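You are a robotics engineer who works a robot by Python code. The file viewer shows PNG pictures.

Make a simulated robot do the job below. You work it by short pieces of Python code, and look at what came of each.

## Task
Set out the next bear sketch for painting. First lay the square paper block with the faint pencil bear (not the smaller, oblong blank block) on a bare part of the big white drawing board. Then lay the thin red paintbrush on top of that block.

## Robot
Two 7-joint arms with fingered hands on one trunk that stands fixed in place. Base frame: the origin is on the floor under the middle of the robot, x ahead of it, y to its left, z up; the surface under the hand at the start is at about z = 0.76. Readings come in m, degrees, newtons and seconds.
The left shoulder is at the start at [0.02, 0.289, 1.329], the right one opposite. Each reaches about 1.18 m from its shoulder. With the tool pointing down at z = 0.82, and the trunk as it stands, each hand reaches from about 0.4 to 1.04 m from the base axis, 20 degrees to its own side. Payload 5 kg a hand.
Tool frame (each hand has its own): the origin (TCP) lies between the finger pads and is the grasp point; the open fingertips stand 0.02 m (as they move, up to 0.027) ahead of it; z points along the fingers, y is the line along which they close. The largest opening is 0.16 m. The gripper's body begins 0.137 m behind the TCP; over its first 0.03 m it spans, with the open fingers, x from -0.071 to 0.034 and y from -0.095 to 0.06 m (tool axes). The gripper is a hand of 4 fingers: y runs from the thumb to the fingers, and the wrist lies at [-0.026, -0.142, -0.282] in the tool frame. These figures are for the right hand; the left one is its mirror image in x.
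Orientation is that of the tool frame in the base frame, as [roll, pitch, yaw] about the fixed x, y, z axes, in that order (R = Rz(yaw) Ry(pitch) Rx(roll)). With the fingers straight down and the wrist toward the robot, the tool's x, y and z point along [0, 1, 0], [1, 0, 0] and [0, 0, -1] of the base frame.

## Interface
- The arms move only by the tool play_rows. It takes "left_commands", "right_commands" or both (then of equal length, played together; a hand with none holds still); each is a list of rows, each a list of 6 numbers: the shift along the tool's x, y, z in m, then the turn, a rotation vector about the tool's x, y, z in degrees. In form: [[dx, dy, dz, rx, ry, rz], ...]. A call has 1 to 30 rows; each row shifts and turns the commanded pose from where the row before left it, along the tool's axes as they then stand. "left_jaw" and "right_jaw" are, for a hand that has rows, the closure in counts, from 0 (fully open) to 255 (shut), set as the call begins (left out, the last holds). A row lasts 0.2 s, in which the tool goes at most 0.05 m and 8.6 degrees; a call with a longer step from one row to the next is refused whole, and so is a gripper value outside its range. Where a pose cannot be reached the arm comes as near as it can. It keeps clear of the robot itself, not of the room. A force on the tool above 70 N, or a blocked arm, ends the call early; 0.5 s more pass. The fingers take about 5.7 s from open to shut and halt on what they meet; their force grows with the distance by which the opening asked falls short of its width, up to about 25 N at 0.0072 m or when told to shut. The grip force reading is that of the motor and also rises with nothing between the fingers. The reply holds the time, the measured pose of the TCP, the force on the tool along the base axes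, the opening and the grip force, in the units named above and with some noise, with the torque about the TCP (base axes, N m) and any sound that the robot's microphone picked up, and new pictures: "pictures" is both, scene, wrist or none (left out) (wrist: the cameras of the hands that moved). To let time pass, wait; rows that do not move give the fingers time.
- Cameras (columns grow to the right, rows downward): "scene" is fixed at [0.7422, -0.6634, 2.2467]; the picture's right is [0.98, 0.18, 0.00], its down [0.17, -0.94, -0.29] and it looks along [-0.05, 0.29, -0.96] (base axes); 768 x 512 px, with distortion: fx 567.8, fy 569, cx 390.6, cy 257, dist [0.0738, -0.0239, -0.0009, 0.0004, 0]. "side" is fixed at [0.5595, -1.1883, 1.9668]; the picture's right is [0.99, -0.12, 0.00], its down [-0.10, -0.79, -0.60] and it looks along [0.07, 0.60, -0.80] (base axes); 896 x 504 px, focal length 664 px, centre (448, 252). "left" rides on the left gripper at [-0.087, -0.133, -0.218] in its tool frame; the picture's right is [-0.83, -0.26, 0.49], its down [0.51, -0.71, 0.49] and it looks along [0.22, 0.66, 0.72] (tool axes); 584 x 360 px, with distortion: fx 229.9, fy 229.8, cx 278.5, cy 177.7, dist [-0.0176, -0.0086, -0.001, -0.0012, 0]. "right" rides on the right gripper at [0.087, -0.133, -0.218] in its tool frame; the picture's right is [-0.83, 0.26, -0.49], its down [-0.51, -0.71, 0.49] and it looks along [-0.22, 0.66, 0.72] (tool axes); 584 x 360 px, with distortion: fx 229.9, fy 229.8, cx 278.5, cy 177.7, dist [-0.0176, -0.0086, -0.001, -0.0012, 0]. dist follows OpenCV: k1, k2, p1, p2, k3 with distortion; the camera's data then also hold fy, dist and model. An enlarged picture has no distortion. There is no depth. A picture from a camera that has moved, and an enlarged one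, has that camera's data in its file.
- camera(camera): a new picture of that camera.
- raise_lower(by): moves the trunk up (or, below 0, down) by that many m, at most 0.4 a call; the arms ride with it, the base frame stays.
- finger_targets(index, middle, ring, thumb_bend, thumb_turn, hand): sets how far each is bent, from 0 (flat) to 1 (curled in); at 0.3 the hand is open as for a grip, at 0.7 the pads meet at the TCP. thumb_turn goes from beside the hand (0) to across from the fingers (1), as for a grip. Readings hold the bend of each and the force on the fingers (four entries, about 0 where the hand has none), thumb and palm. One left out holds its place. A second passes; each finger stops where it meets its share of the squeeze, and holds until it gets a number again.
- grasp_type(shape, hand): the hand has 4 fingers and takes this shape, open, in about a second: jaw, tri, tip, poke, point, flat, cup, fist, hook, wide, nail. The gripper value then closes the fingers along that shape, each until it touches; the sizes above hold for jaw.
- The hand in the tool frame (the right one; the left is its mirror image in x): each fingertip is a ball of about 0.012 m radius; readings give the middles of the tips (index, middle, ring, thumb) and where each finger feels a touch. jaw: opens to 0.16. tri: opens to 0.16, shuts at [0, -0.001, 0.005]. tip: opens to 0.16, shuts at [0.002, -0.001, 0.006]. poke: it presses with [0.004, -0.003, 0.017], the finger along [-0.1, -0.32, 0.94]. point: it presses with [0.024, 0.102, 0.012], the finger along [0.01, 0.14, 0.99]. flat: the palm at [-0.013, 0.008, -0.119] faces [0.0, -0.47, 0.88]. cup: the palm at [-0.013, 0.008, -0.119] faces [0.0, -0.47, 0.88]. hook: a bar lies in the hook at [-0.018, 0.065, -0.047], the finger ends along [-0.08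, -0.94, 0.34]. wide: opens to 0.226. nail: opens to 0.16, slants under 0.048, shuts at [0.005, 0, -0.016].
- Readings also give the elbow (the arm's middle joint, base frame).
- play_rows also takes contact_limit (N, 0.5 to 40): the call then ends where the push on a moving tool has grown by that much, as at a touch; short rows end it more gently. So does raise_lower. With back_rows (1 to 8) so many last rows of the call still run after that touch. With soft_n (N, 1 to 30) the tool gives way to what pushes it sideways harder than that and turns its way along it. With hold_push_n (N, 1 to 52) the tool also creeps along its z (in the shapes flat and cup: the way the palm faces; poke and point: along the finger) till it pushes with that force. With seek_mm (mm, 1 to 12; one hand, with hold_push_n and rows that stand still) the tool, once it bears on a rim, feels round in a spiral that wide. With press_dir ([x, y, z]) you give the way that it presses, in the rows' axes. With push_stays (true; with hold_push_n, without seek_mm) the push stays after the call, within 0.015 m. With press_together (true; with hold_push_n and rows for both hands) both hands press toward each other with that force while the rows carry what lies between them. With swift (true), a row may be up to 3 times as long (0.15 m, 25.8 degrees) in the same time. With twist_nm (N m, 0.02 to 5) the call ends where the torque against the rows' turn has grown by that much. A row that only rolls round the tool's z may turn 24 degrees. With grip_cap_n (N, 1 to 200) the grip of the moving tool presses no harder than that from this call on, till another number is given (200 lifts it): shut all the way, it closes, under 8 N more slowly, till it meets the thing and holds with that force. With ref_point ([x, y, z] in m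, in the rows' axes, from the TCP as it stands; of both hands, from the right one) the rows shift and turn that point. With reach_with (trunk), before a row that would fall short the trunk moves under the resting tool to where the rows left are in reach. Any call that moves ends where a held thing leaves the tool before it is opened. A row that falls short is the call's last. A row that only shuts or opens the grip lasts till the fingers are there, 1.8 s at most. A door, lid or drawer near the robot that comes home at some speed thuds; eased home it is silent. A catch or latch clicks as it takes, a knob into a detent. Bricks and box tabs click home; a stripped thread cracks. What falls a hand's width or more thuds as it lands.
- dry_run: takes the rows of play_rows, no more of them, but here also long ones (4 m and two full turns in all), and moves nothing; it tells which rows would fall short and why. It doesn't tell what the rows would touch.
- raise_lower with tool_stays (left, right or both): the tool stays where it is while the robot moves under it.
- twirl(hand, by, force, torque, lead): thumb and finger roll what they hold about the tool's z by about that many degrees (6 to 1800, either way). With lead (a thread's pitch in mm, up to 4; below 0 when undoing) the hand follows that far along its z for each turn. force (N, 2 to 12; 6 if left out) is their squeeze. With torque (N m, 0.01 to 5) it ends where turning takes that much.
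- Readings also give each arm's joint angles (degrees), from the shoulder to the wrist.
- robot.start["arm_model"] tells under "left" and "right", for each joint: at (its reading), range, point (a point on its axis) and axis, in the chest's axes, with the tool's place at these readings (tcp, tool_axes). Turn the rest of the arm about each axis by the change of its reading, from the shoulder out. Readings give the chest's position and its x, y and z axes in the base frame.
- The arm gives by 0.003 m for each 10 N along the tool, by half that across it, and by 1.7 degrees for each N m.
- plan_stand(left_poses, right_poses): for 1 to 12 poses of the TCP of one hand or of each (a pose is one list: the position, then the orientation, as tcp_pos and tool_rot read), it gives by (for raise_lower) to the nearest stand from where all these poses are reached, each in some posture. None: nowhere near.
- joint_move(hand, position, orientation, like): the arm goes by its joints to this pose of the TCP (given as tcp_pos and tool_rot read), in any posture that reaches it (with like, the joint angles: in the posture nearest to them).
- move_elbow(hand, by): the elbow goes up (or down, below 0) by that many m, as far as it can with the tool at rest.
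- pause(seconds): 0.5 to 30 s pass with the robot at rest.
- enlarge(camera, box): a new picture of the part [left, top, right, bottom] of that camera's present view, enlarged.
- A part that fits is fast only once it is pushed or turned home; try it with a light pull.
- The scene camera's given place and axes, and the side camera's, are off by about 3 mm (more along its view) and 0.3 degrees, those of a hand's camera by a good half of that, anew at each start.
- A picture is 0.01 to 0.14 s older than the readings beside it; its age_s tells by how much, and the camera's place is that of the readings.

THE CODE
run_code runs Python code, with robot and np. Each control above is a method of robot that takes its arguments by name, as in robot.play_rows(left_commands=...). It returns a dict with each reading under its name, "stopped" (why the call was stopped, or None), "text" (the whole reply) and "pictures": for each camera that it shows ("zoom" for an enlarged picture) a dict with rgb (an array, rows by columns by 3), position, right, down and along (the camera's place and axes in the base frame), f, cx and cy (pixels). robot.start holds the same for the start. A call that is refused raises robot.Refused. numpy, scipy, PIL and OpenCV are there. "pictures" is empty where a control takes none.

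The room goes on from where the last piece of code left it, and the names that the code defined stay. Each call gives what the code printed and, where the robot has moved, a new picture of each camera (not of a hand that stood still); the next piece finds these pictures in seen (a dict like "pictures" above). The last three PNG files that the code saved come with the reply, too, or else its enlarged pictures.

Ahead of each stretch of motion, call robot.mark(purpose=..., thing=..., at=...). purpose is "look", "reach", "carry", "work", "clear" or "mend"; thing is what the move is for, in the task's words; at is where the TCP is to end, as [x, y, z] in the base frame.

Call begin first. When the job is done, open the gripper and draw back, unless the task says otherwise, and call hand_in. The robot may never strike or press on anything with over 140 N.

Request:
begin()

```text
The code runs in /workdir/runs/start0.
time: 0.0
left_tcp_pos: [0.7221, 0.0178, 1.0127]
left_tool_rot: [-179.9, 0.0, 90.0]
left_force: [0.1, 0.3, -0.4]
left_wrist_torque: [-0.01, 0.0, 0.04]
left_gripper_width: 0.1596
left_grasp_force: 0.1
left_shape: jaw
left_bend: [0.3, 0.3, 0.3, 0.3, 0.97]
left_finger forces: [0.0, 0.1, 0.1, 0.0, 0.1, 0.0]
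left_fingertips: [[-0.0103, 0.0905, 0.0053], [0.0181, 0.0915, 0.0064], [0.0481, 0.0933, -0.0002], [-0.0002, -0.0929, 0.0031]]
left_joint angles: [133.9, -6.8, 25.7, 101.0, 81.6, 24.9, -70.8]
left_elbow: [0.3601, 0.218, 1.6147]
right_tcp_pos: [0.596, -0.5628, 0.9761]
right_tool_rot: [-179.9, -0.1, 89.9]
right_force: [-0.2, -0.3, 1.0]
right_wrist_torque: [-0.02, 0.01, -0.02]
right_gripper_width: 0.1597
right_grasp_force: 0.1
right_shape: jaw
right_bend: [0.3, 0.3, 0.3, 0.3, 0.97]
right_finger forces: [0.0, 0.0, 0.0, 0.0, 0.1, 0.0]
right_fingertips: [[0.0104, 0.0909, 0.0052], [-0.0185, 0.0917, 0.0061], [-0.0475, 0.0936, -0.0007], [-0.0006, -0.0929, 0.0037]]
right_joint angles: [152.6, 43.1, -16.7, 115.1, 9.5, 7.2, -55.1]
right_elbow: [0.196, -0.6009, 1.5976]
trunk travel left (down, up): [-0.33, 0.36]
chest position: [0.0088, -0.0054, 1.3276]
chest axes: [[1.0, -0.0002, -0.0071], [0.0002, 1.0, 0.0036], [0.0071, -0.0036, 1.0]]
at 0 s; pictures: scene, right, left, side
```

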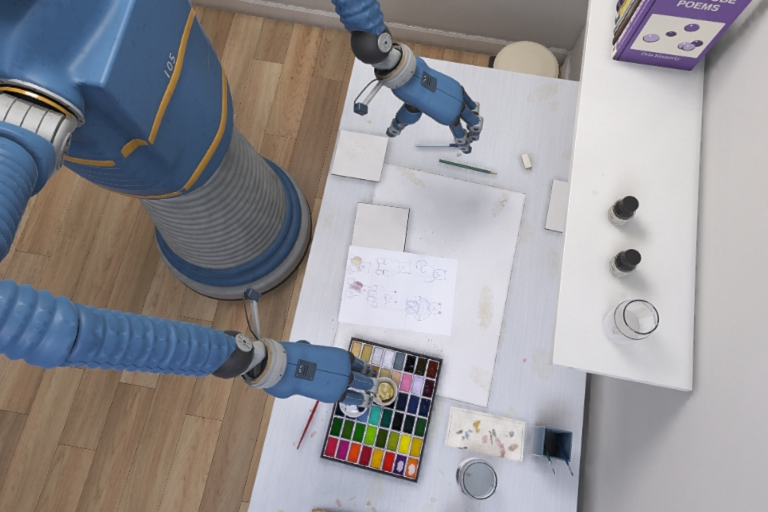

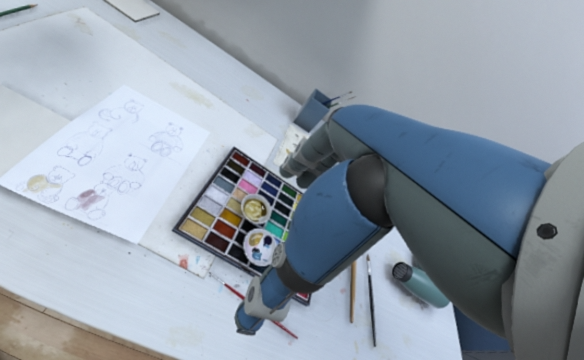

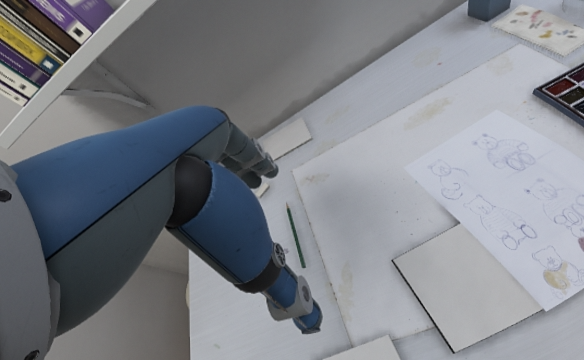

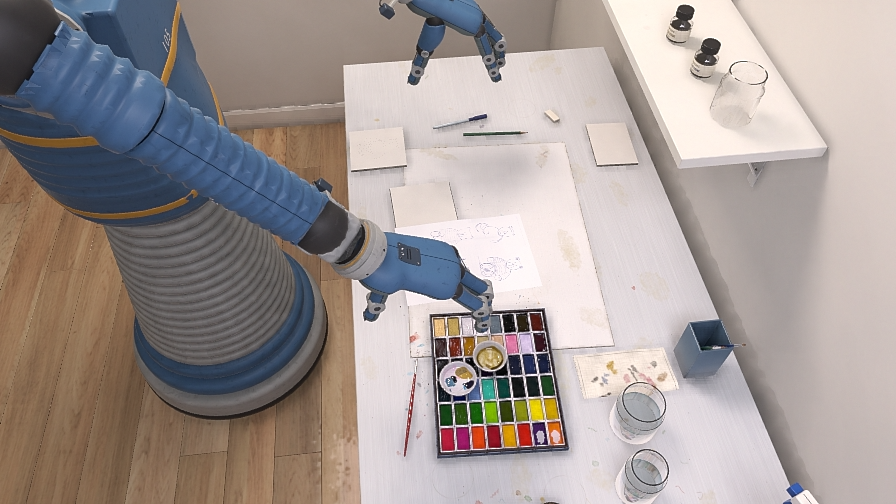

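```python
from PIL import Image
import cv2
def save(p,name):
    Image.fromarray(p['rgb']).save(name)
Z={}
def zoom(cam,box,name):
    r=robot.enlarge(camera=cam,box=box)
    p=r['pictures']['zoom']; Z[name]=p
    save(p,name+'.png')
    print(name,p['rgb'].shape,{k:v for k,v in p.items() if k!='rgb'})
    return p
zoom('scene',[315,110,415,200],'a')
zoom('side',[335,110,435,190],'b')
zoom('side',[570,105,660,180],'c')
print(robot.start['arm_model'])
print({k:v for k,v in robot.start['pictures']['scene'].items() if k!='rgb'})
```

```text
a (512, 768, 3) {'position': array([ 0.7422, -0.6634,  2.2467]), 'right': array([0.9837, 0.1798, 0.    ]), 'down': array([ 0.1721, -0.9413, -0.2905]), 'along': array([-0.0522,  0.2857, -0.9569]), 'f': 3260.2, 'cx': 530.5, 'cy': 837.6, 'age_s': 0.085}
b (504, 896, 3) {'position': array([ 0.5595, -1.1883,  1.9668]), 'right': array([ 0.9927, -0.1202,  0.    ]), 'down': array([-0.0959, -0.7921, -0.6028]), 'along': array([ 0.0725,  0.5985, -0.7979]), 'f': 4186.4, 'cx': 844.9, 'cy': 894.6, 'age_s': 0.081}
c (504, 896, 3) {'position': array([ 0.5595, -1.1883,  1.9668]), 'right': array([ 0.9927, -0.1202,  0.    ]), 'down': array([-0.0959, -0.7921, -0.6028]), 'along': array([ 0.0725,  0.5985, -0.7979]), 'f': 4465.5, 'cx': -674.2, 'cy': 987.8, 'age_s': 0.081}
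{'left': {'at': [133.87, -6.81, 25.69, 101.03, 81.59, 24.87, -70.81], 'range': [[-66.0, 170.0], [-23.0, 147.0], [-147.0, 147.0], [2.0, 144.0], [-164.0, 164.0], [-115.0, 115.0], [-172.0, 172.0]], 'point': [[0.0105, 0.2131, 0.0002], [0.0105, 0.2939, 0.0], [0.1059, 0.2783, 0.093], [0.3489, 0.227, 0.2866], [0.4359, 0.167, 0.2001], [0.5609, 0.0539, -0.0244], [0.5945, 0.0536, -0.0679]], 'axis': [[0.0, -1.0, 0.0036], [-0.6982, 0.0026, 0.7159], [-0.7109, 0.116, -0.6937], [0.3792, 0.8939, -0.2391], [-0.4454, 0.4028, 0.7996], [0.7469, -0.3253, 0.5799], [-0.6117, 0.0056, 0.791]], 'slides': [False, False, False, False, False, False, False], 'tcp': [0.7068, 0.0256, -0.3043], 'tool_axes': [[0.0007, 1.0, -0.0066], [0.9999, -0.0006, 0.0125], [0.0125, -0.0066, -0.9999]]}, 'right': {'at': [152.6, 43.13, -16.71, 115.13, 9.48, 7.17, -55.13], 'range': [[-66.0, 170.0], [-23.0, 147.0], [-147.0, 147.0], [2.0, 144.0], [-164.0, 164.0], [-115.0, 115.0], [-172.0, 172.0]], 'point': [[0.0105, -0.2034, 0.0018], [0.0105, -0.2843, 0.002], [0.0549, -0.3757, 0.0896], [0.1851, -0.5963, 0.2728], [0.2795, -0.6079, 0.1749], [0.4342, -0.5806, -0.0577], [0.4679, -0.5809, -0.1012]], 'axis': [[0.0, -1.0, 0.0036], [0.891, -0.0017, -0.4539], [0.3312, -0.6814, 0.6527], [0.5535, 0.7005, 0.4504], [0.5512, 0.0973, -0.8287], [-0.6488, -0.5745, -0.499], [0.6123, -0.0049, -0.7906]], 'slides': [False, False, False, False, False, False, False], 'tcp': [0.5804, -0.5559, -0.3379], 'tool_axes': [[0.0003, 1.0, -0.0059], [0.9999, -0.0002, 0.0132], [0.0132, -0.0059, -0.9999]]}}
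{'position': array([ 0.7422, -0.6634,  2.2467]), 'right': array([0.9837, 0.1798, 0.    ]), 'down': array([ 0.1721, -0.9413, -0.2905]), 'along': array([-0.0522,  0.2857, -0.9569]), 'f': 567.8, 'cx': 390.6, 'cy': 257.0, 'fy': 569.0, 'dist': array([ 0.0738, -0.0239, -0.0009,  0.0004,  0.    ]), 'model': 'radial', 'age_s': 0.085}
at 0 s; pictures: a.png, b.png, c.png
```

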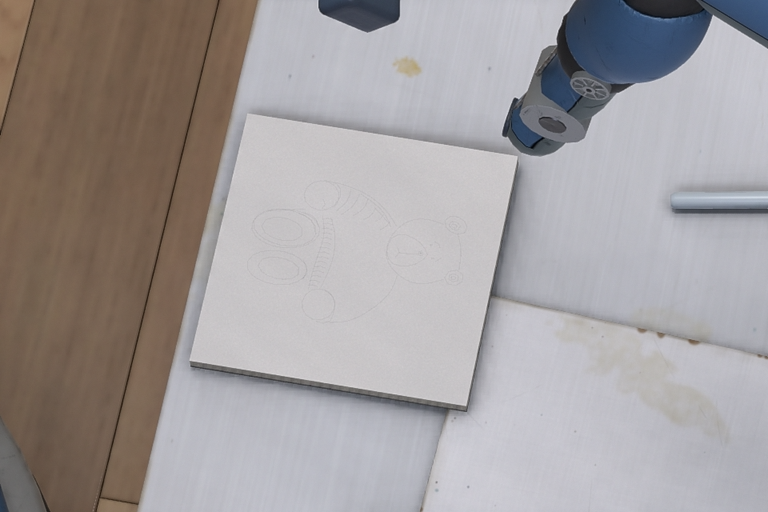

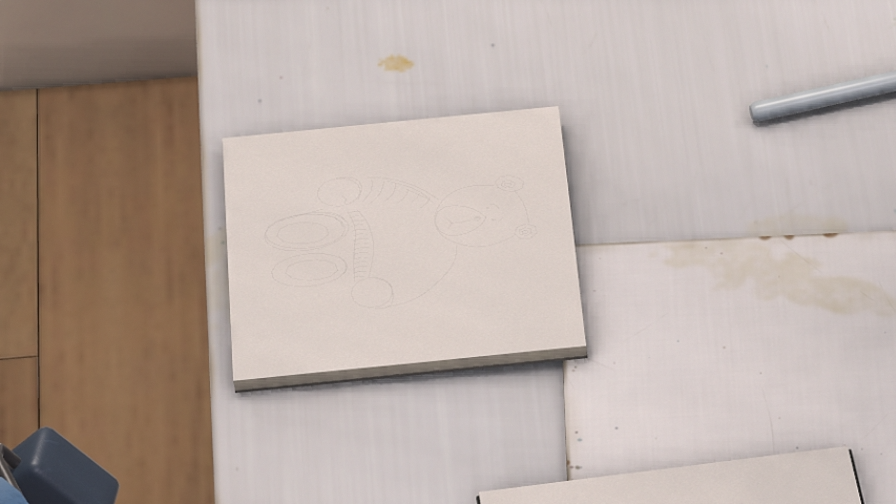

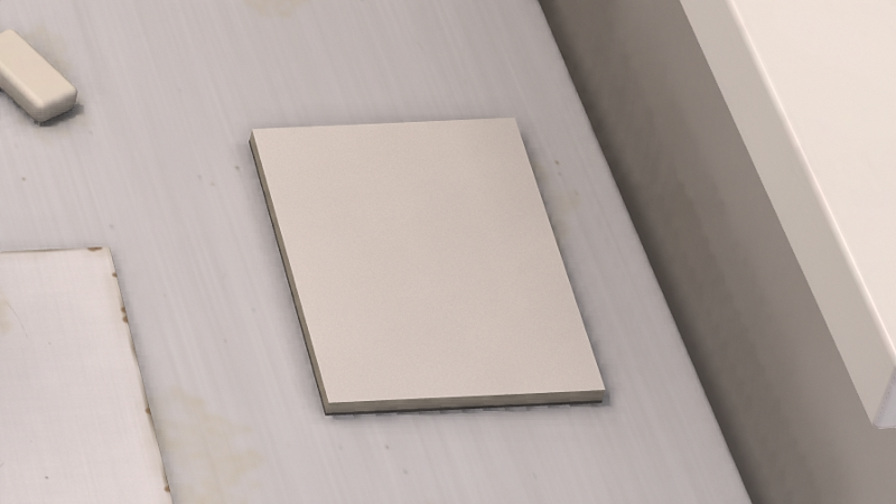

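```python
zoom('scene',[320,150,540,350],'d')
zoom('side',[370,130,630,360],'e')
zoom('side',[370,350,470,470],'f')
```

```text
d (512, 768, 3) {'position': array([ 0.7422, -0.6634,  2.2467]), 'right': array([0.9837, 0.1798, 0.    ]), 'down': array([ 0.1721, -0.9413, -0.2905]), 'along': array([-0.0522,  0.2857, -0.9569]), 'f': 1460.5, 'cx': 283.5, 'cy': 273.6, 'age_s': 0.085}
e (504, 896, 3) {'position': array([ 0.5595, -1.1883,  1.9668]), 'right': array([ 0.9927, -0.1202,  0.    ]), 'down': array([-0.0959, -0.7921, -0.6028]), 'along': array([ 0.0725,  0.5985, -0.7979]), 'f': 1456.1, 'cx': 334.1, 'cy': 267.3, 'age_s': 0.081}
f (504, 896, 3) {'position': array([ 0.5595, -1.1883,  1.9668]), 'right': array([ 0.9927, -0.1202,  0.    ]), 'down': array([-0.0959, -0.7921, -0.6028]), 'along': array([ 0.0725,  0.5985, -0.7979]), 'f': 2790.9, 'cx': 565.6, 'cy': -411.6, 'age_s': 0.081}
at 0 s; pictures: d.png, e.png, f.png
```

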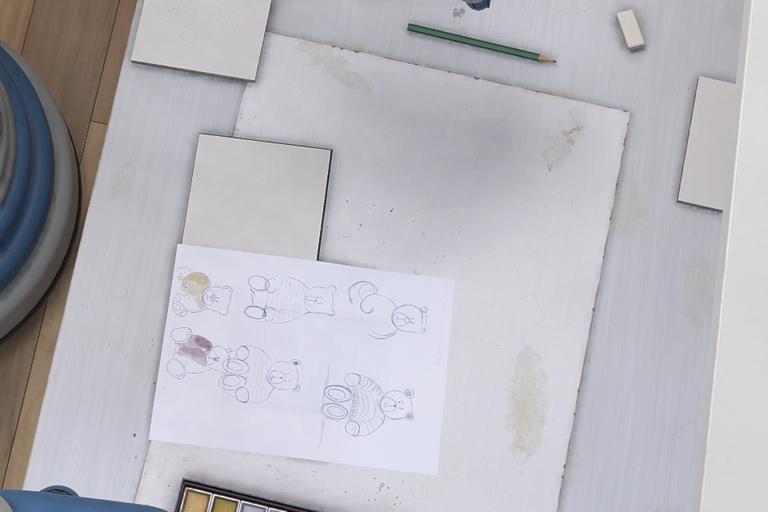

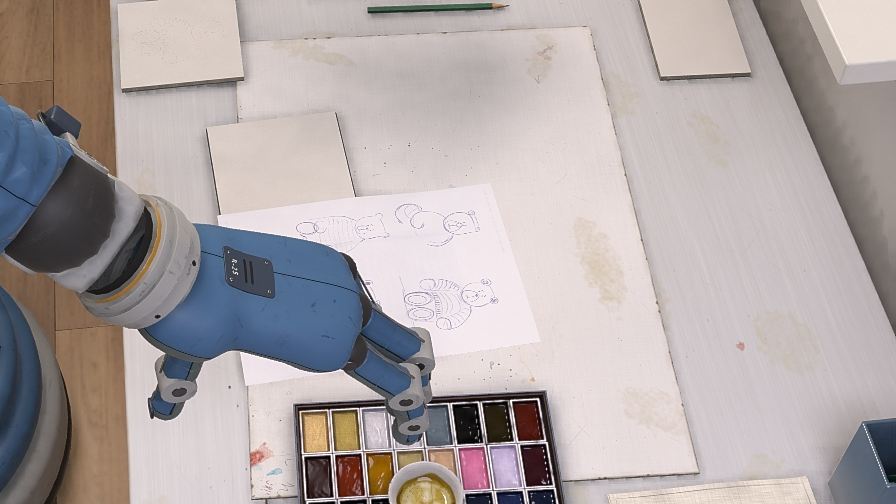

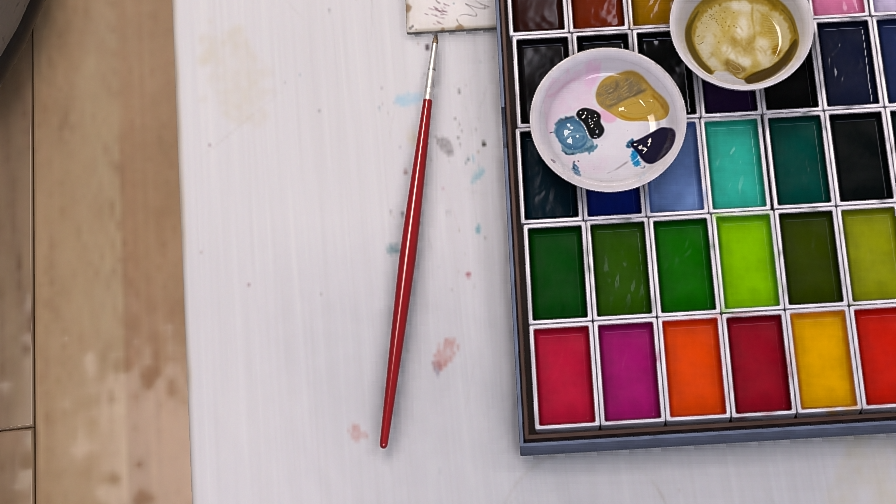

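```python
def ray(p,u,v):
    if 'dist' in p and p.get('dist') is not None:
        K=np.array([[p['f'],0,p['cx']],[0,p.get('fy',p['f']),p['cy']],[0,0,1]])
        x,y=cv2.undistortPoints(np.array([[[u,v]]],float),K,np.array(p['dist']))[0,0]
    else:
        x=(u-p['cx'])/p['f']; y=(v-p['cy'])/p['f']
    d=np.array(p['right'])*x+np.array(p['down'])*y+np.array(p['along'])
    return np.array(p['position']),d/np.linalg.norm(d)
def onz(p,u,v,z):
    o,d=ray(p,u,v); return o+d*(z-o[2])/d[2]
def tri(*obs):
    A=np.zeros((3,3));b=np.zeros(3);rs=[]
    for p,u,v in obs:
        o,d=ray(p,u,v); M=np.eye(3)-np.outer(d,d);A+=M;b+=M@o;rs.append((o,M))
    x=np.linalg.solve(A,b)
    return x,[round(float(np.linalg.norm(M@(x-o))),4) for o,M in rs]
def proj(p,X):
    X=np.atleast_2d(X)-np.array(p['position'])
    c=np.stack([X@p['right'],X@p['down'],X@p['along']],1)
    K=np.array([[p['f'],0,p['cx']],[0,p.get('fy',p['f']),p['cy']],[0,0,1]])
    d=np.array(p['dist']) if p.get('dist') is not None else np.zeros(5)
    return cv2.projectPoints(c,np.zeros(3),np.zeros(3),K,d)[0][:,0]
np.set_printoptions(precision=4,suppress=True)
A=[(247,114),(517,155),(467,405),(190,361)];B=[(222,138),(558,106),(586,346),(233,380)]
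C=[]
for a,b in zip(A,B):
    x,e=tri((Z['a'],*a),(Z['b'],*b));C.append(x);print(x,e,onz(Z['a'],*a,0.77),onz(Z['b'],*b,0.77))
C=np.array(C);print(C.mean(0),[np.linalg.norm(C[i]-C[i-1]) for i in range(4)])
print('bottom',tri((Z['a'],466,411),(Z['b'],587,358)),tri((Z['a'],190,367),(Z['b'],235,392)))
print('board',tri((Z['d'],629,110),(Z['e'],589,27)),onz(Z['e'],699,473,.762),onz(Z['e'],252,498,.762))
print('pad2',tri((Z['d'],199,133),(Z['e'],207,127)),tri((Z['d'],332,149),(Z['e'],336,112)))
print('sheet',tri((Z['d'],455,280),(Z['e'],490,184)),tri((Z['d'],437,474),(Z['e'],540,342)),tri((Z['d'],178,244),(Z['e'],218,215)))
print('pencil',tri((Z['d'],408,27),(Z['e'],368,10)),tri((Z['d'],556,61),(Z['e'],509,6)))
zoom('scene',[270,380,350,460],'g')
zoom('scene',[340,190,430,270],'h')
zoom('side',[380,170,480,240],'i')
```

```text
[0.4563 0.1233 0.7787] [0.0035, 0.0035] [0.4511 0.1292 0.77  ] [0.459  0.1311 0.77  ]
[0.5949 0.124  0.7804] [0.0039, 0.0039] [0.5901 0.131  0.77  ] [0.5989 0.1337 0.77  ]
[ 0.5952 -0.0139  0.7788] [0.0036, 0.0036] [ 0.5907 -0.0088  0.77  ] [ 0.5989 -0.0068  0.77  ]
[ 0.4563 -0.0146  0.7777] [0.0034, 0.0034] [ 0.4514 -0.0101  0.77  ] [ 0.459  -0.0086  0.77  ]
[0.5257 0.0547 0.7789] [np.float64(0.13794075657044233), np.float64(0.1386326765883305), np.float64(0.1379449783900062), np.float64(0.13889831175353987)]
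bottom (array([ 0.595 , -0.0146,  0.773 ]), [0.0039, 0.0039]) (array([ 0.4561, -0.0152,  0.7717]), [0.0037, 0.0037])
board (array([1.0046, 0.0284, 0.7685]), [0.0049, 0.0049]) [ 0.9793 -0.5655  0.762 ] [ 0.5613 -0.5413  0.762 ]
pad2 (array([ 0.5477, -0.0868,  0.7796]), [0.0041, 0.0041]) (array([ 0.6921, -0.0775,  0.7752]), [0.0041, 0.0041])
sheet (array([ 0.8445, -0.1985,  0.7708]), [0.0039, 0.0039]) (array([ 0.8568, -0.4044,  0.7675]), [0.0038, 0.0038]) (array([ 0.5509, -0.2152,  0.7821]), [0.0039, 0.0039])
pencil (array([0.7499, 0.0806, 0.7758]), [0.0037, 0.0037]) (array([0.9174, 0.0705, 0.7727]), [0.0041, 0.0041])
g (512, 768, 3) {'position': array([ 0.7422, -0.6634,  2.2467]), 'right': array([0.9837, 0.1798, 0.    ]), 'down': array([ 0.1721, -0.9413, -0.2905]), 'along': array([-0.0522,  0.2857, -0.9569]), 'f': 3686.5, 'cx': 903.9, 'cy': -792.8, 'age_s': 0.085}
h (512, 768, 3) {'position': array([ 0.7422, -0.6634,  2.2467]), 'right': array([0.9837, 0.1798, 0.    ]), 'down': array([ 0.1721, -0.9413, -0.2905]), 'along': array([-0.0522,  0.2857, -0.9569]), 'f': 3642.6, 'cx': 420.1, 'cy': 428.5, 'age_s': 0.085}
i (504, 896, 3) {'position': array([ 0.5595, -1.1883,  1.9668]), 'right': array([ 0.9927, -0.1202,  0.    ]), 'down': array([-0.0959, -0.7921, -0.6028]), 'along': array([ 0.0725,  0.5985, -0.7979]), 'f': 4784.4, 'cx': 577.6, 'cy': 590.4, 'age_s': 0.081}
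at 0 s; pictures: g.png, h.png, i.png
```

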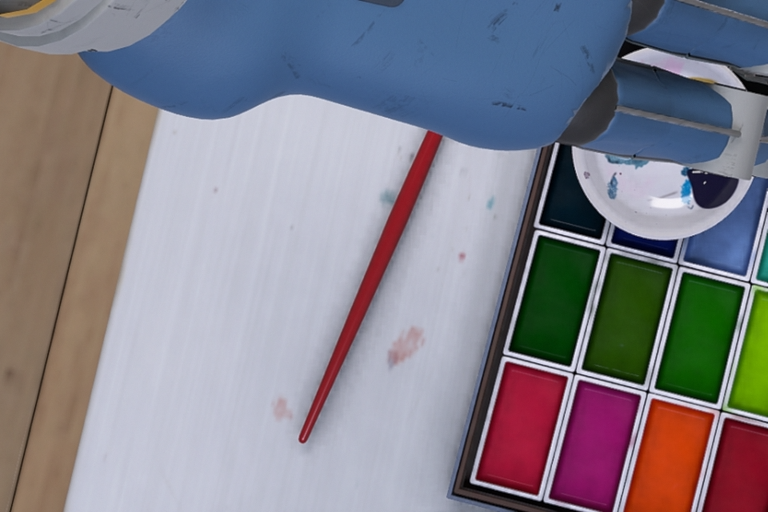

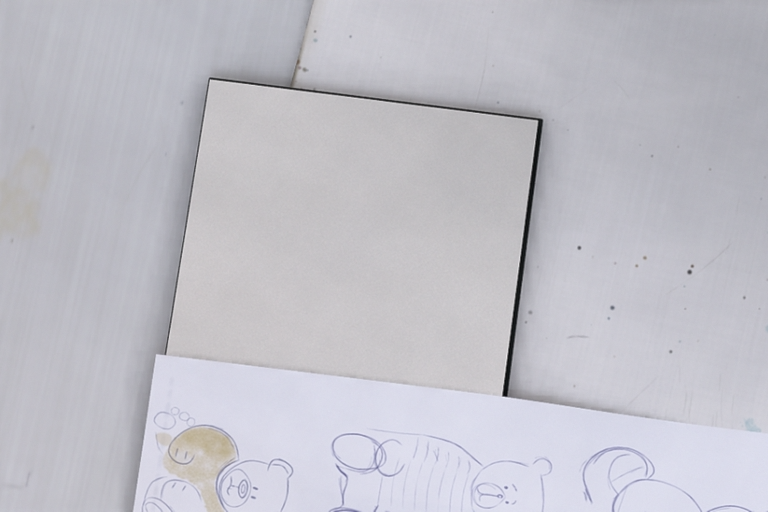

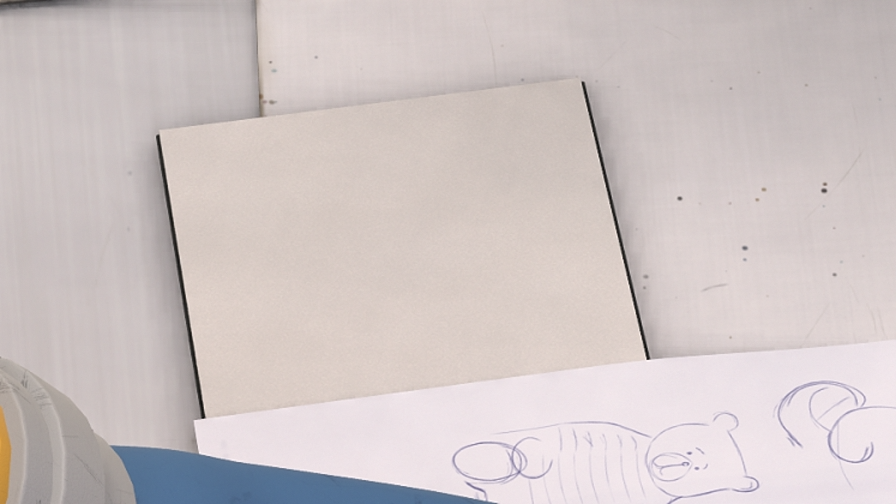

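```python
zoom('left',[300,220,510,360],'l1')
zoom('left',[240,100,420,280],'l2')
zoom('right',[180,240,360,360],'r1')
```

```text
l1 (359, 584, 3) {'position': array([ 0.5885, -0.067 ,  1.232 ]), 'right': array([-0.2592, -0.834 , -0.4871]), 'down': array([-0.7093,  0.5066, -0.4901]), 'along': array([ 0.6555,  0.2185, -0.7229]), 'f': 536.8, 'cx': -24.3, 'cy': -99.2, 'age_s': 0.044}
l2 (359, 584, 3) {'position': array([ 0.5885, -0.067 ,  1.232 ]), 'right': array([-0.2592, -0.834 , -0.4871]), 'down': array([-0.7093,  0.5066, -0.4901]), 'along': array([ 0.6555,  0.2185, -0.7229]), 'f': 452.3, 'cx': 188.3, 'cy': 154.4, 'age_s': 0.044}
r1 (359, 584, 3) {'position': array([ 0.4623, -0.4763,  1.1931]), 'right': array([ 0.2584, -0.8349,  0.486 ]), 'down': array([-0.7094, -0.5055, -0.4912]), 'along': array([ 0.6557, -0.2178, -0.7228]), 'f': 665.4, 'cx': 316.3, 'cy': -180.9, 'age_s': 0.033}
at 0 s; pictures: l1.png, l2.png, r1.png
```

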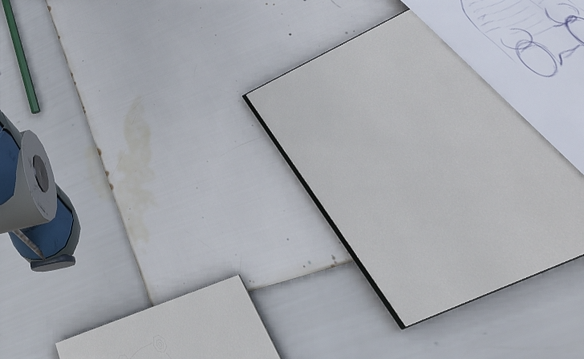

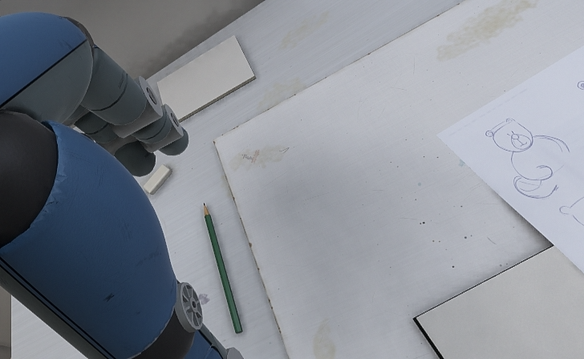

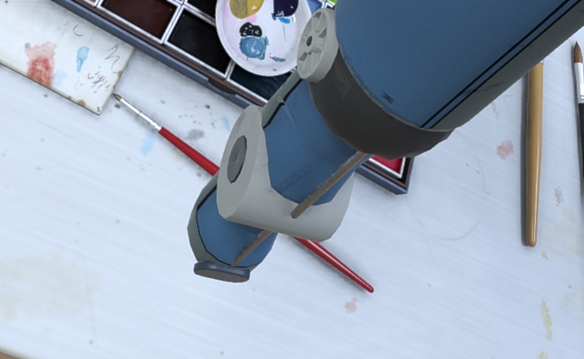

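```python
from scipy.optimize import least_squares
from scipy.spatial.transform import Rotation as Rot
camof={'a':'S','d':'S','g':'S','h':'S','b':'D','c':'D','e':'D','f':'D','i':'D','l1':'L','l2':'L','r1':'R','r0':'R','l0':'L'}
Z['r0']=robot.start['pictures']['right'];Z['l0']=robot.start['pictures']['left']
obs={
'blkTL':[('a',247,114),('b',222,138)],
'blkTR':[('a',517,155),('b',558,106),('l1',55,343)],
'blkBR':[('a',467,405),('b',586,346),('l1',239,275)],
'blkBL':[('a',190,361),('b',233,380)],
'blkBRb':[('a',466,411),('b',587,358)],
'blkBLb':[('a',190,367),('b',235,392)],
'padTL':[('h',210,79),('i',160,129),('l1',405,327)],
'padTR':[('h',538,120),('i',581,79),('l1',246,95)],
'board':[('d',629,110),('e',589,27),('l2',215,140)],
'sheetTR':[('d',455,280),('e',490,184),('l2',437,136)],
'pencilend':[('d',408,27),('e',368,10),('l1',36,112)],
'penciltip':[('d',556,61),('e',509,6),('l2',204,203)],
'brushend':[('g',303,441),('f',384,446),('r1',372,290)],
'ferrule':[('f',427.5,99),('r1',160,129)],
'brushtip':[('f',436,35),('r1',113,94)],
'boardNR':[('f',407,33),('r1',99,113)],
'spot1':[('g',282,408),('f',358,432),('r1',351,305)],
'dot1':[('h',689.5,271.5),('i',824.5,190),('l2',424,223)],
'dot2':[('h',612,308),('i',745,248),('l2',453.5,267)],
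}
names=list(obs);cams=['S','D','L','R']
def corr(p,q):
    R=Rot.from_rotvec(q[3:]).as_matrix();p2=dict(p)
    p2['position']=np.array(p['position'])+q[:3]
    for k in('right','down','along'):p2[k]=R@np.array(p[k])
    return p2
X0=np.array([tri(*[(Z[n],u,v) for n,u,v in obs[k]])[0] for k in names])
def res(x):
    Q=x[:24].reshape(4,6);X=x[24:].reshape(-1,3);r=[]
    for i,c in enumerate(cams):
        s=1 if c in'SD' else .55
        r+=list(Q[i,:3]/(.003*s))+list(Q[i,3:]/(np.radians(.25)*s))
    for j,k in enumerate(names):
        for n,u,v in obs[k]:
            r+=list((proj(corr(Z[n],Q[cams.index(camof[n])]),X[j])[0]-[u,v])/1.0)
    return np.array(r)
s=least_squares(res,np.r_[np.zeros(24),X0.ravel()],x_scale=1e-3)
Q=s.x[:24].reshape(4,6);X=s.x[24:].reshape(-1,3)
print(s.cost,Q)
sd=np.sqrt(np.diag(np.linalg.inv(s.jac.T@s.jac)))[24:].reshape(-1,3)
P=dict(zip(names,X))
for k,x,e in zip(names,X,sd):print(k,x,e)
def cz(n):return corr(Z[n],Q[cams.index(camof[n])])
print('table edge',onz(cz('a'),257,0,.762),onz(cz('a'),139,511,.762),onz(cz('b'),195,0,.762),onz(cz('b'),214,500,.762))
```

```text
239.59690444378924 [[ 0.0011  0.0012  0.0008 -0.0016 -0.0065 -0.0019]
 [-0.     -0.0018 -0.0037 -0.0008  0.0004 -0.0029]
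 [ 0.0014 -0.0002  0.0022 -0.0036 -0.0004  0.0018]
 [-0.0017  0.0003 -0.0013  0.0007  0.0018  0.0007]]
blkTL [0.462  0.1316 0.7624] [0.0017 0.0025 0.0035]
blkTR [0.6022 0.1325 0.7637] [0.0017 0.0023 0.0034]
blkBR [ 0.602 -0.009  0.765] [0.0016 0.0018 0.0028]
blkBL [ 0.4617 -0.0078  0.7617] [0.0016 0.0021 0.0032]
blkBRb [ 0.6017 -0.0072  0.7559] [0.0016 0.002  0.0031]
blkBLb [ 0.4615 -0.0084  0.7556] [0.0016 0.0021 0.0032]
padTL [ 0.5542 -0.0827  0.7661] [0.0015 0.0017 0.0026]
padTR [ 0.6987 -0.0749  0.7637] [0.0016 0.0017 0.0026]
board [1.0149 0.0314 0.7586] [0.0022 0.0023 0.0032]
sheetTR [ 0.8537 -0.1957  0.7592] [0.0018 0.0018 0.0027]
pencilend [0.7591 0.0897 0.7585] [0.0019 0.0023 0.0035]
penciltip [0.928  0.0767 0.7595] [0.0021 0.0024 0.0033]
brushend [ 0.5339 -0.7468  0.7587] [0.0015 0.0016 0.0027]
ferrule [ 0.5683 -0.5806  0.7558] [0.0015 0.0015 0.0033]
brushtip [ 0.5757 -0.5456  0.7529] [0.0015 0.0015 0.0034]
boardNR [ 0.5622 -0.543   0.7535] [0.0015 0.0015 0.0035]
spot1 [ 0.5227 -0.7369  0.7534] [0.0015 0.0016 0.0027]
dot1 [ 0.7746 -0.1298  0.7575] [0.0016 0.0017 0.0025]
dot2 [ 0.7447 -0.1415  0.7415] [0.0016 0.0017 0.0026]
table edge [0.454 0.197 0.762] [ 0.4543 -0.0912  0.762 ] [0.4534 0.2196 0.762 ] [ 0.4519 -0.0712  0.762 ]
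at 0 s; pictures: none, as the robot has not moved
```

```python
obs['dot2']=obs['dot2'][:2]
s=least_squares(res,np.r_[np.zeros(24),X0.ravel()],x_scale=1e-3,loss='soft_l1',f_scale=1.5)
Q=s.x[:24].reshape(4,6);X=s.x[24:].reshape(-1,3)
print(s.cost,Q)
P=dict(zip(names,X))
for k,x in zip(names,X):print(k,x,[(n,np.round(proj(cz(n),x)[0]-[u,v],1).tolist()) for n,u,v in obs[k]])
print(proj(cz('l2'),P['dot2']))
for h in('left','right'):
    print(robot.start[h+'_tcp_pos'],robot.start[h+'_fingertips'])
print([k for k in robot.start])
zoom('side',[390,20,530,100],'j')
zoom('scene',[375,95,495,175],'k')
```

```text
7.783770918496198 [[ 0.0028 -0.0003  0.0009  0.0002 -0.0051 -0.0007]
 [-0.0011  0.001  -0.0017 -0.0009 -0.0016 -0.0011]
 [ 0.0003  0.0002  0.0001  0.0002  0.0001  0.0011]
 [-0.0007 -0.0004  0.0001 -0.0005  0.0006 -0.0001]]
blkTL [0.4613 0.1307 0.7673] [('a', [-0.3, -0.1]), ('b', [0.3, 0.1])]
blkTR [0.601  0.1315 0.7691] [('a', [0.4, 0.4]), ('b', [-0.1, -0.2]), ('l1', [-0.1, 0.5])]
blkBR [ 0.6009 -0.0085  0.769 ] [('a', [-0.8, 0.6]), ('b', [0.1, -0.2]), ('l1', [-0.9, -0.1])]
blkBL [ 0.4612 -0.0087  0.767 ] [('a', [-0.7, -0.3]), ('b', [0.6, 0.1])]
blkBRb [ 0.6009 -0.0083  0.762 ] [('a', [0.3, 0.1]), ('b', [-0.2, -0.1])]
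blkBLb [ 0.461  -0.0093  0.7609] [('a', [-0.1, -0.0]), ('b', [0.1, 0.0])]
padTL [ 0.5534 -0.0813  0.7691] [('h', [0.4, -0.6]), ('i', [-0.3, 0.3]), ('l1', [0.4, -0.4])]
padTR [ 0.6976 -0.0741  0.7676] [('h', [0.4, 0.0]), ('i', [-0.3, -0.0]), ('l1', [0.1, -0.0])]
board [1.013  0.0328 0.7609] [('d', [0.3, 1.6]), ('e', [-0.5, -0.6]), ('l2', [-0.6, 0.3])]
sheetTR [ 0.8523 -0.1932  0.7601] [('d', [-0.0, -0.1]), ('e', [0.1, 0.0]), ('l2', [0.1, 0.0])]
pencilend [0.7571 0.0904 0.7617] [('d', [0.0, -0.7]), ('e', [-0.2, 0.4]), ('l1', [0.2, -0.3])]
penciltip [0.9261 0.0779 0.7621] [('d', [0.3, 0.2]), ('e', [-0.0, -0.4]), ('l2', [0.4, 0.3])]
brushend [ 0.5344 -0.7456  0.7647] [('g', [-0.1, -0.3]), ('f', [0.1, 0.2]), ('r1', [0.2, -0.2])]
ferrule [ 0.5685 -0.5806  0.763 ] [('f', [-0.4, 0.2]), ('r1', [0.0, -0.5])]
brushtip [ 0.5758 -0.5459  0.7605] [('f', [-0.2, 0.1]), ('r1', [0.0, -0.2])]
boardNR [ 0.5624 -0.5433  0.7612] [('f', [0.7, -0.3]), ('r1', [-0.1, 0.9])]
spot1 [ 0.5233 -0.7358  0.7594] [('g', [0.4, 0.3]), ('f', [-0.3, -0.2]), ('r1', [-0.1, 0.2])]
dot1 [ 0.7735 -0.129   0.7618] [('h', [-0.0, -0.2]), ('i', [0.1, 0.1]), ('l2', [0.2, -0.0])]
dot2 [ 0.7432 -0.1516  0.7621] [('h', [-0.2, -0.1]), ('i', [0.1, 0.0])]
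[[466.5651 237.6444]]
[0.7221, 0.0178, 1.0127] [[-0.0103, 0.0905, 0.0053], [0.0181, 0.0915, 0.0064], [0.0481, 0.0933, -0.0002], [-0.0002, -0.0929, 0.0031]]
[0.596, -0.5628, 0.9761] [[0.0104, 0.0909, 0.0052], [-0.0185, 0.0917, 0.0061], [-0.0475, 0.0936, -0.0007], [-0.0006, -0.0929, 0.0037]]
['stopped', 'text', 'time', 'left_tcp_pos', 'left_tool_rot', 'left_force', 'left_wrist_torque', 'left_gripper_width', 'left_grasp_force', 'left_shape', 'left_bend', 'left_finger forces', 'left_fingertips', 'left_joint angles', 'left_elbow', 'right_tcp_pos', 'right_tool_rot', 'right_force', 'right_wrist_torque', 'right_gripper_width', 'right_grasp_force', 'right_shape', 'right_bend', 'right_finger forces', 'right_fingertips', 'right_joint angles', 'right_elbow', 'trunk travel left (down, up)', 'chest position', 'chest axes', 'pictures', 'arm_model']
j (504, 896, 3) {'position': array([ 0.5595, -1.1883,  1.9668]), 'right': array([ 0.9927, -0.1202,  0.    ]), 'down': array([-0.0959, -0.7921, -0.6028]), 'along': array([ 0.0725,  0.5985, -0.7979]), 'f': 4186.4, 'cx': 372.4, 'cy': 1461.6, 'age_s': 0.081}
k (512, 768, 3) {'position': array([ 0.7422, -0.6634,  2.2467]), 'right': array([0.9837, 0.1798, 0.    ]), 'down': array([ 0.1721, -0.9413, -0.2905]), 'along': array([-0.0522,  0.2857, -0.9569]), 'f': 3649.8, 'cx': 99.8, 'cy': 1033.8, 'age_s': 0.085}
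at 0 s; pictures: j.png, k.png
```

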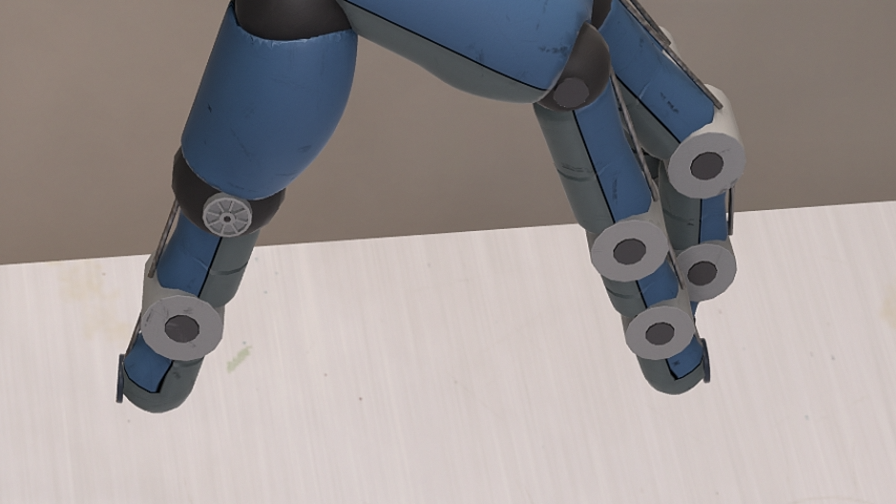

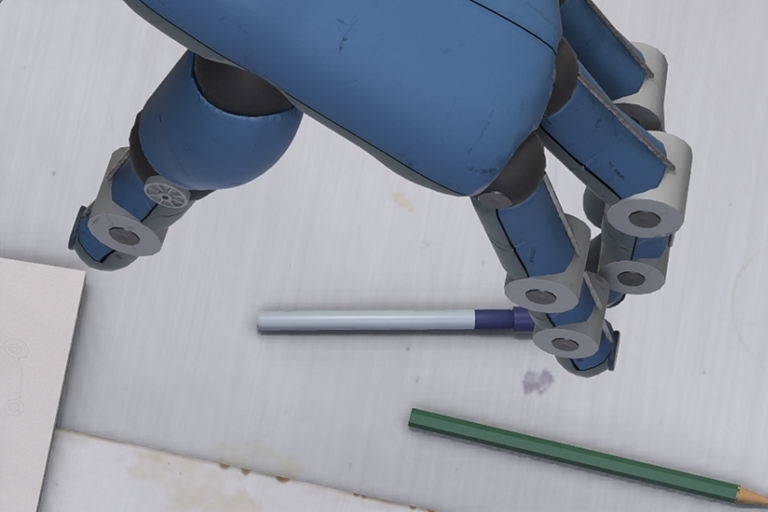

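```python
last=robot.start
def pose(h,r=None):
    r=r or last
    return np.array(r[h+'_tcp_pos']),Rot.from_euler('xyz',r[h+'_tool_rot'],degrees=True)
def down(yaw,tilt=0):
    return Rot.from_euler('xyz',[180,0,yaw],degrees=True)*Rot.from_euler('x',tilt,degrees=True)
def torows(p0,R0,poses):
    rows=[]
    for p,R in poses:
        rows.append([float(v) for v in np.r_[R0.inv().apply(p-p0),(R0.inv()*R).as_rotvec(degrees=True)]]);p0,R0=p,R
    return rows
def ease(t):return t-np.sin(2*np.pi*t)/(2*np.pi)*0.6
def curve(p0,R0,ctrl,R1,n,r0=0.,r1=1.):
    pts=[np.array(p0,float)]+[np.array(c,float) for c in ctrl];rv=(R0.inv()*R1).as_rotvec();out=[]
    for i in range(1,n+1):
        t=ease(i/n);q=pts
        while len(q)>1:q=[(1-t)*a+t*b for a,b in zip(q[:-1],q[1:])]
        out.append((q[0],R0*Rot.from_rotvec(rv*np.clip((t-r0)/(r1-r0),0,1))))
    return out
def stat(rows):
    r=np.array(rows);return len(r),np.linalg.norm(r[:,:3],axis=1).max(),np.linalg.norm(r[:,3:],axis=1).max()
def show(r,h):
    print('stopped',r['stopped'],'t',r['time'])
    for k in r:
        if k.startswith(h) or 'sound' in k:print(' ',k,r[k])
    p,R=pose(h,r);print('  tips base',p+R.apply(np.array(r[h+'_fingertips'])))
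p,R=pose('left')
rows=torows(p,R,curve(p,R,[[0.54,0.061,0.95],[0.529,0.061,0.82]],down(0),18));print(stat(rows))
more=torows(np.array([0.529,0.061,0.82]),down(0),[(np.array(q),down(0)) for q in([0.529,0.061,0.78],[0.529,0.061,0.83],[0.82,-0.075,0.83],[0.82,-0.075,0.78])])
print(robot.dry_run(left_commands=rows+more)['text'])
print(robot.plan_stand(right_poses=[[0.552,-0.66,0.765,180,0,78],[0.82,-0.075,0.775,180,0,135],[0.82,-0.075,0.775,180,0,45]])['text'])
S0=corr(robot.start['pictures']['scene'],Q[0]);D0=corr(robot.start['pictures']['side'],Q[1])
print('shelf',tri((S0,553,363),(D0,678,160)))
print('board edge',onz(cz('a'),494,297,.762),onz(cz('a'),447,411,.762),onz(cz('a'),767,357,.762))
print('sheet edge',onz(cz('d'),318,261,.768),P['sheetTR'])
```

```text
(18, np.float64(0.02530407453099919), np.float64(7.939450457304419))
left hand would fall short: row 21, 22 (row 21: the arm is stretched; short by 0.018 m and 0.0 degrees; the last pose is in reach with the trunk moved by -0.15 m; with reach_with the robot looks for a place from which the rows are in reach)
left fingertips at the last pose, as now bent (base frame): [[0.807, -0.165, 0.776], [0.837, -0.166, 0.775], [0.866, -0.167, 0.781], [0.818, 0.019, 0.778]]
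by: -0.3
shelf (array([ 1.0094, -0.4975,  1.2237]), [0.0034, 0.0034])
board edge [0.6031 0.0553 0.762 ] [ 0.5915 -0.0101  0.762 ] [0.7429 0.0476 0.762 ]
sheet edge [ 0.7056 -0.2014  0.768 ] [ 0.8523 -0.1932  0.7601]
at 0 s; pictures: scene, side
```

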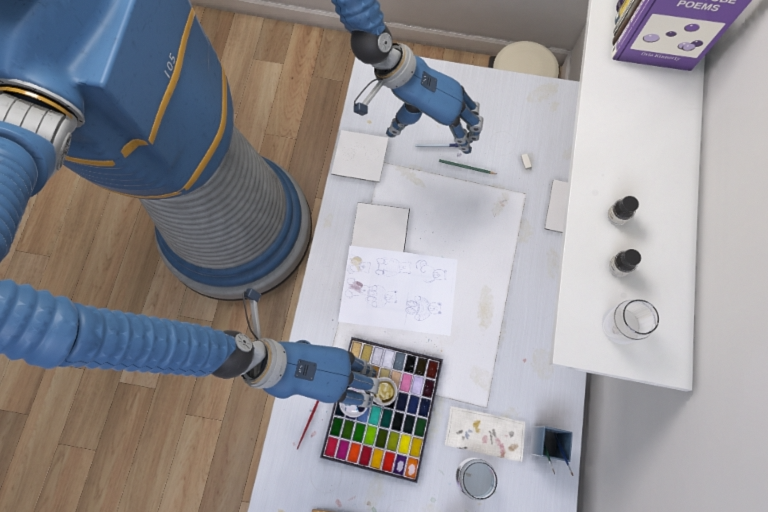

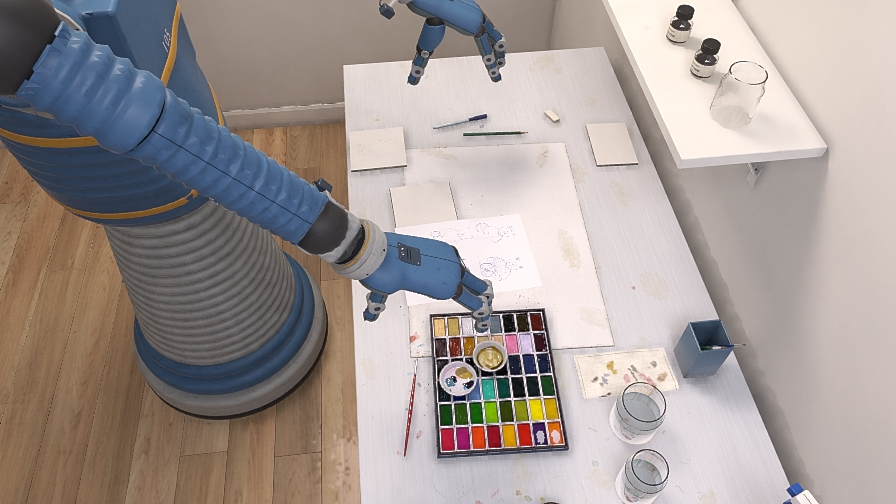

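```python
for x,y,yaw in[(0.80,-0.07,0),(0.81,-0.07,0),(0.80,-0.065,5),(0.81,-0.07,10),(0.83,-0.07,0)]:
    print(x,y,yaw,robot.plan_stand(left_poses=[[0.529,0.061,0.78,180,0,0],[0.529,0.061,0.83,180,0,0],[x,y,0.78,180,0,yaw],[x,y,0.85,180,0,yaw]],right_poses=[[0.552,-0.66,0.763,180,0,78],[x,y,0.772,180,0,135],[x,y,0.85,180,0,135]])['text'])
print(robot.plan_stand(right_poses=[[0.552,-0.66,0.763,180,0,78],[0.81,-0.07,0.772,180,0,90]])['text'])
```

```text
0.8 -0.07 0 by: None
0.81 -0.07 0 by: None
0.8 -0.065 5 by: None
0.81 -0.07 10 by: None
0.83 -0.07 0 by: None
by: -0.2
at 0 s; pictures: scene, side
```

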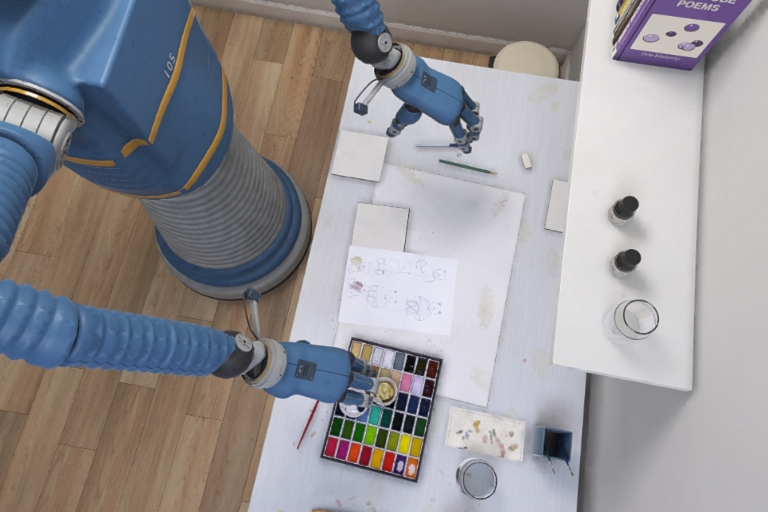

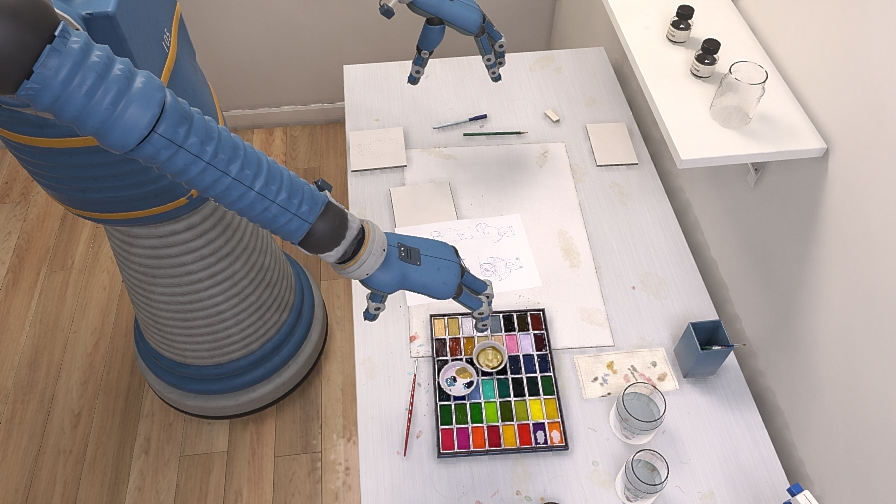

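```python
def dry(h,L):
    p,R=pose(h)
    rows=torows(p,R,[(np.array(q[:3],float),down(*q[3:])) for q in L])
    t=robot.dry_run(**{h+'_commands':rows})['text']
    return t.split('\n')[0]
for x,y,yaw in[(0.79,-0.06,0),(0.80,-0.065,0),(0.80,-0.065,5),(0.81,-0.07,10),(0.81,-0.07,20),(0.81,-0.07,86)]:
    print('L',x,y,yaw,dry('left',[(0.529,0.061,0.82,0),(0.529,0.061,0.78,0),(0.529,0.061,0.82,0),(x,y,0.82,yaw),(x,y,0.78,yaw)]))
for x,y,yaw in[(0.80,-0.07,78),(0.80,-0.07,90),(0.80,-0.07,110),(0.80,-0.07,135),(0.80,-0.07,45)]:
    print('R',x,y,yaw,dry('right',[(0.552,-0.66,0.82,78),(0.552,-0.66,0.76,78),(0.552,-0.66,0.86,78),(x,y,0.85,yaw),(x,y,0.77,yaw)]))
for q in [[0.552,-0.66,0.763,180,0,78],[0.80,-0.07,0.772,180,0,135],[0.80,-0.07,0.772,180,0,90]]:
    print(q,robot.plan_stand(right_poses=[q])['text'])
for q in [[0.529,0.061,0.78,180,0,0],[0.529,0.061,0.78,180,0,90],[0.80,-0.07,0.78,180,0,0],[0.80,-0.07,0.78,180,0,90]]:
    print(q,robot.plan_stand(left_poses=[q])['text'])
```

```text
L 0.79 -0.06 0 every row is in reach
L 0.8 -0.065 0 left hand would fall short: row 5 (row 5: the arm is stretched; short by 0.031 m and 0.0 degrees; the last pose is in reach with the trunk moved by -0.05 m; with reach_with the robot looks for a place from which the rows are in reach)
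L 0.8 -0.065 5 every row is in reach
L 0.81 -0.07 10 every row is in reach
L 0.81 -0.07 20 every row is in reach
L 0.81 -0.07 86 every row is in reach
R 0.8 -0.07 78 every row is in reach
R 0.8 -0.07 90 every row is in reach
R 0.8 -0.07 110 every row is in reach
R 0.8 -0.07 135 every row is in reach
R 0.8 -0.07 45 right hand would fall short: row 4, 5 (row 4: the arm would meet the other arm; short by 0.08 m and 5.0 degrees; the last pose is in reach with the trunk moved by -0.25 m; with reach_with the robot looks for a place from which the rows are in reach)
[0.552, -0.66, 0.763, 180, 0, 78] by: 0.0
[0.8, -0.07, 0.772, 180, 0, 135] by: -0.2
[0.8, -0.07, 0.772, 180, 0, 90] by: -0.2
[0.529, 0.061, 0.78, 180, 0, 0] by: 0.0
[0.529, 0.061, 0.78, 180, 0, 90] by: 0.0
[0.8, -0.07, 0.78, 180, 0, 0] by: None
[0.8, -0.07, 0.78, 180, 0, 90] by: -0.2
at 0 s; pictures: scene, side
```

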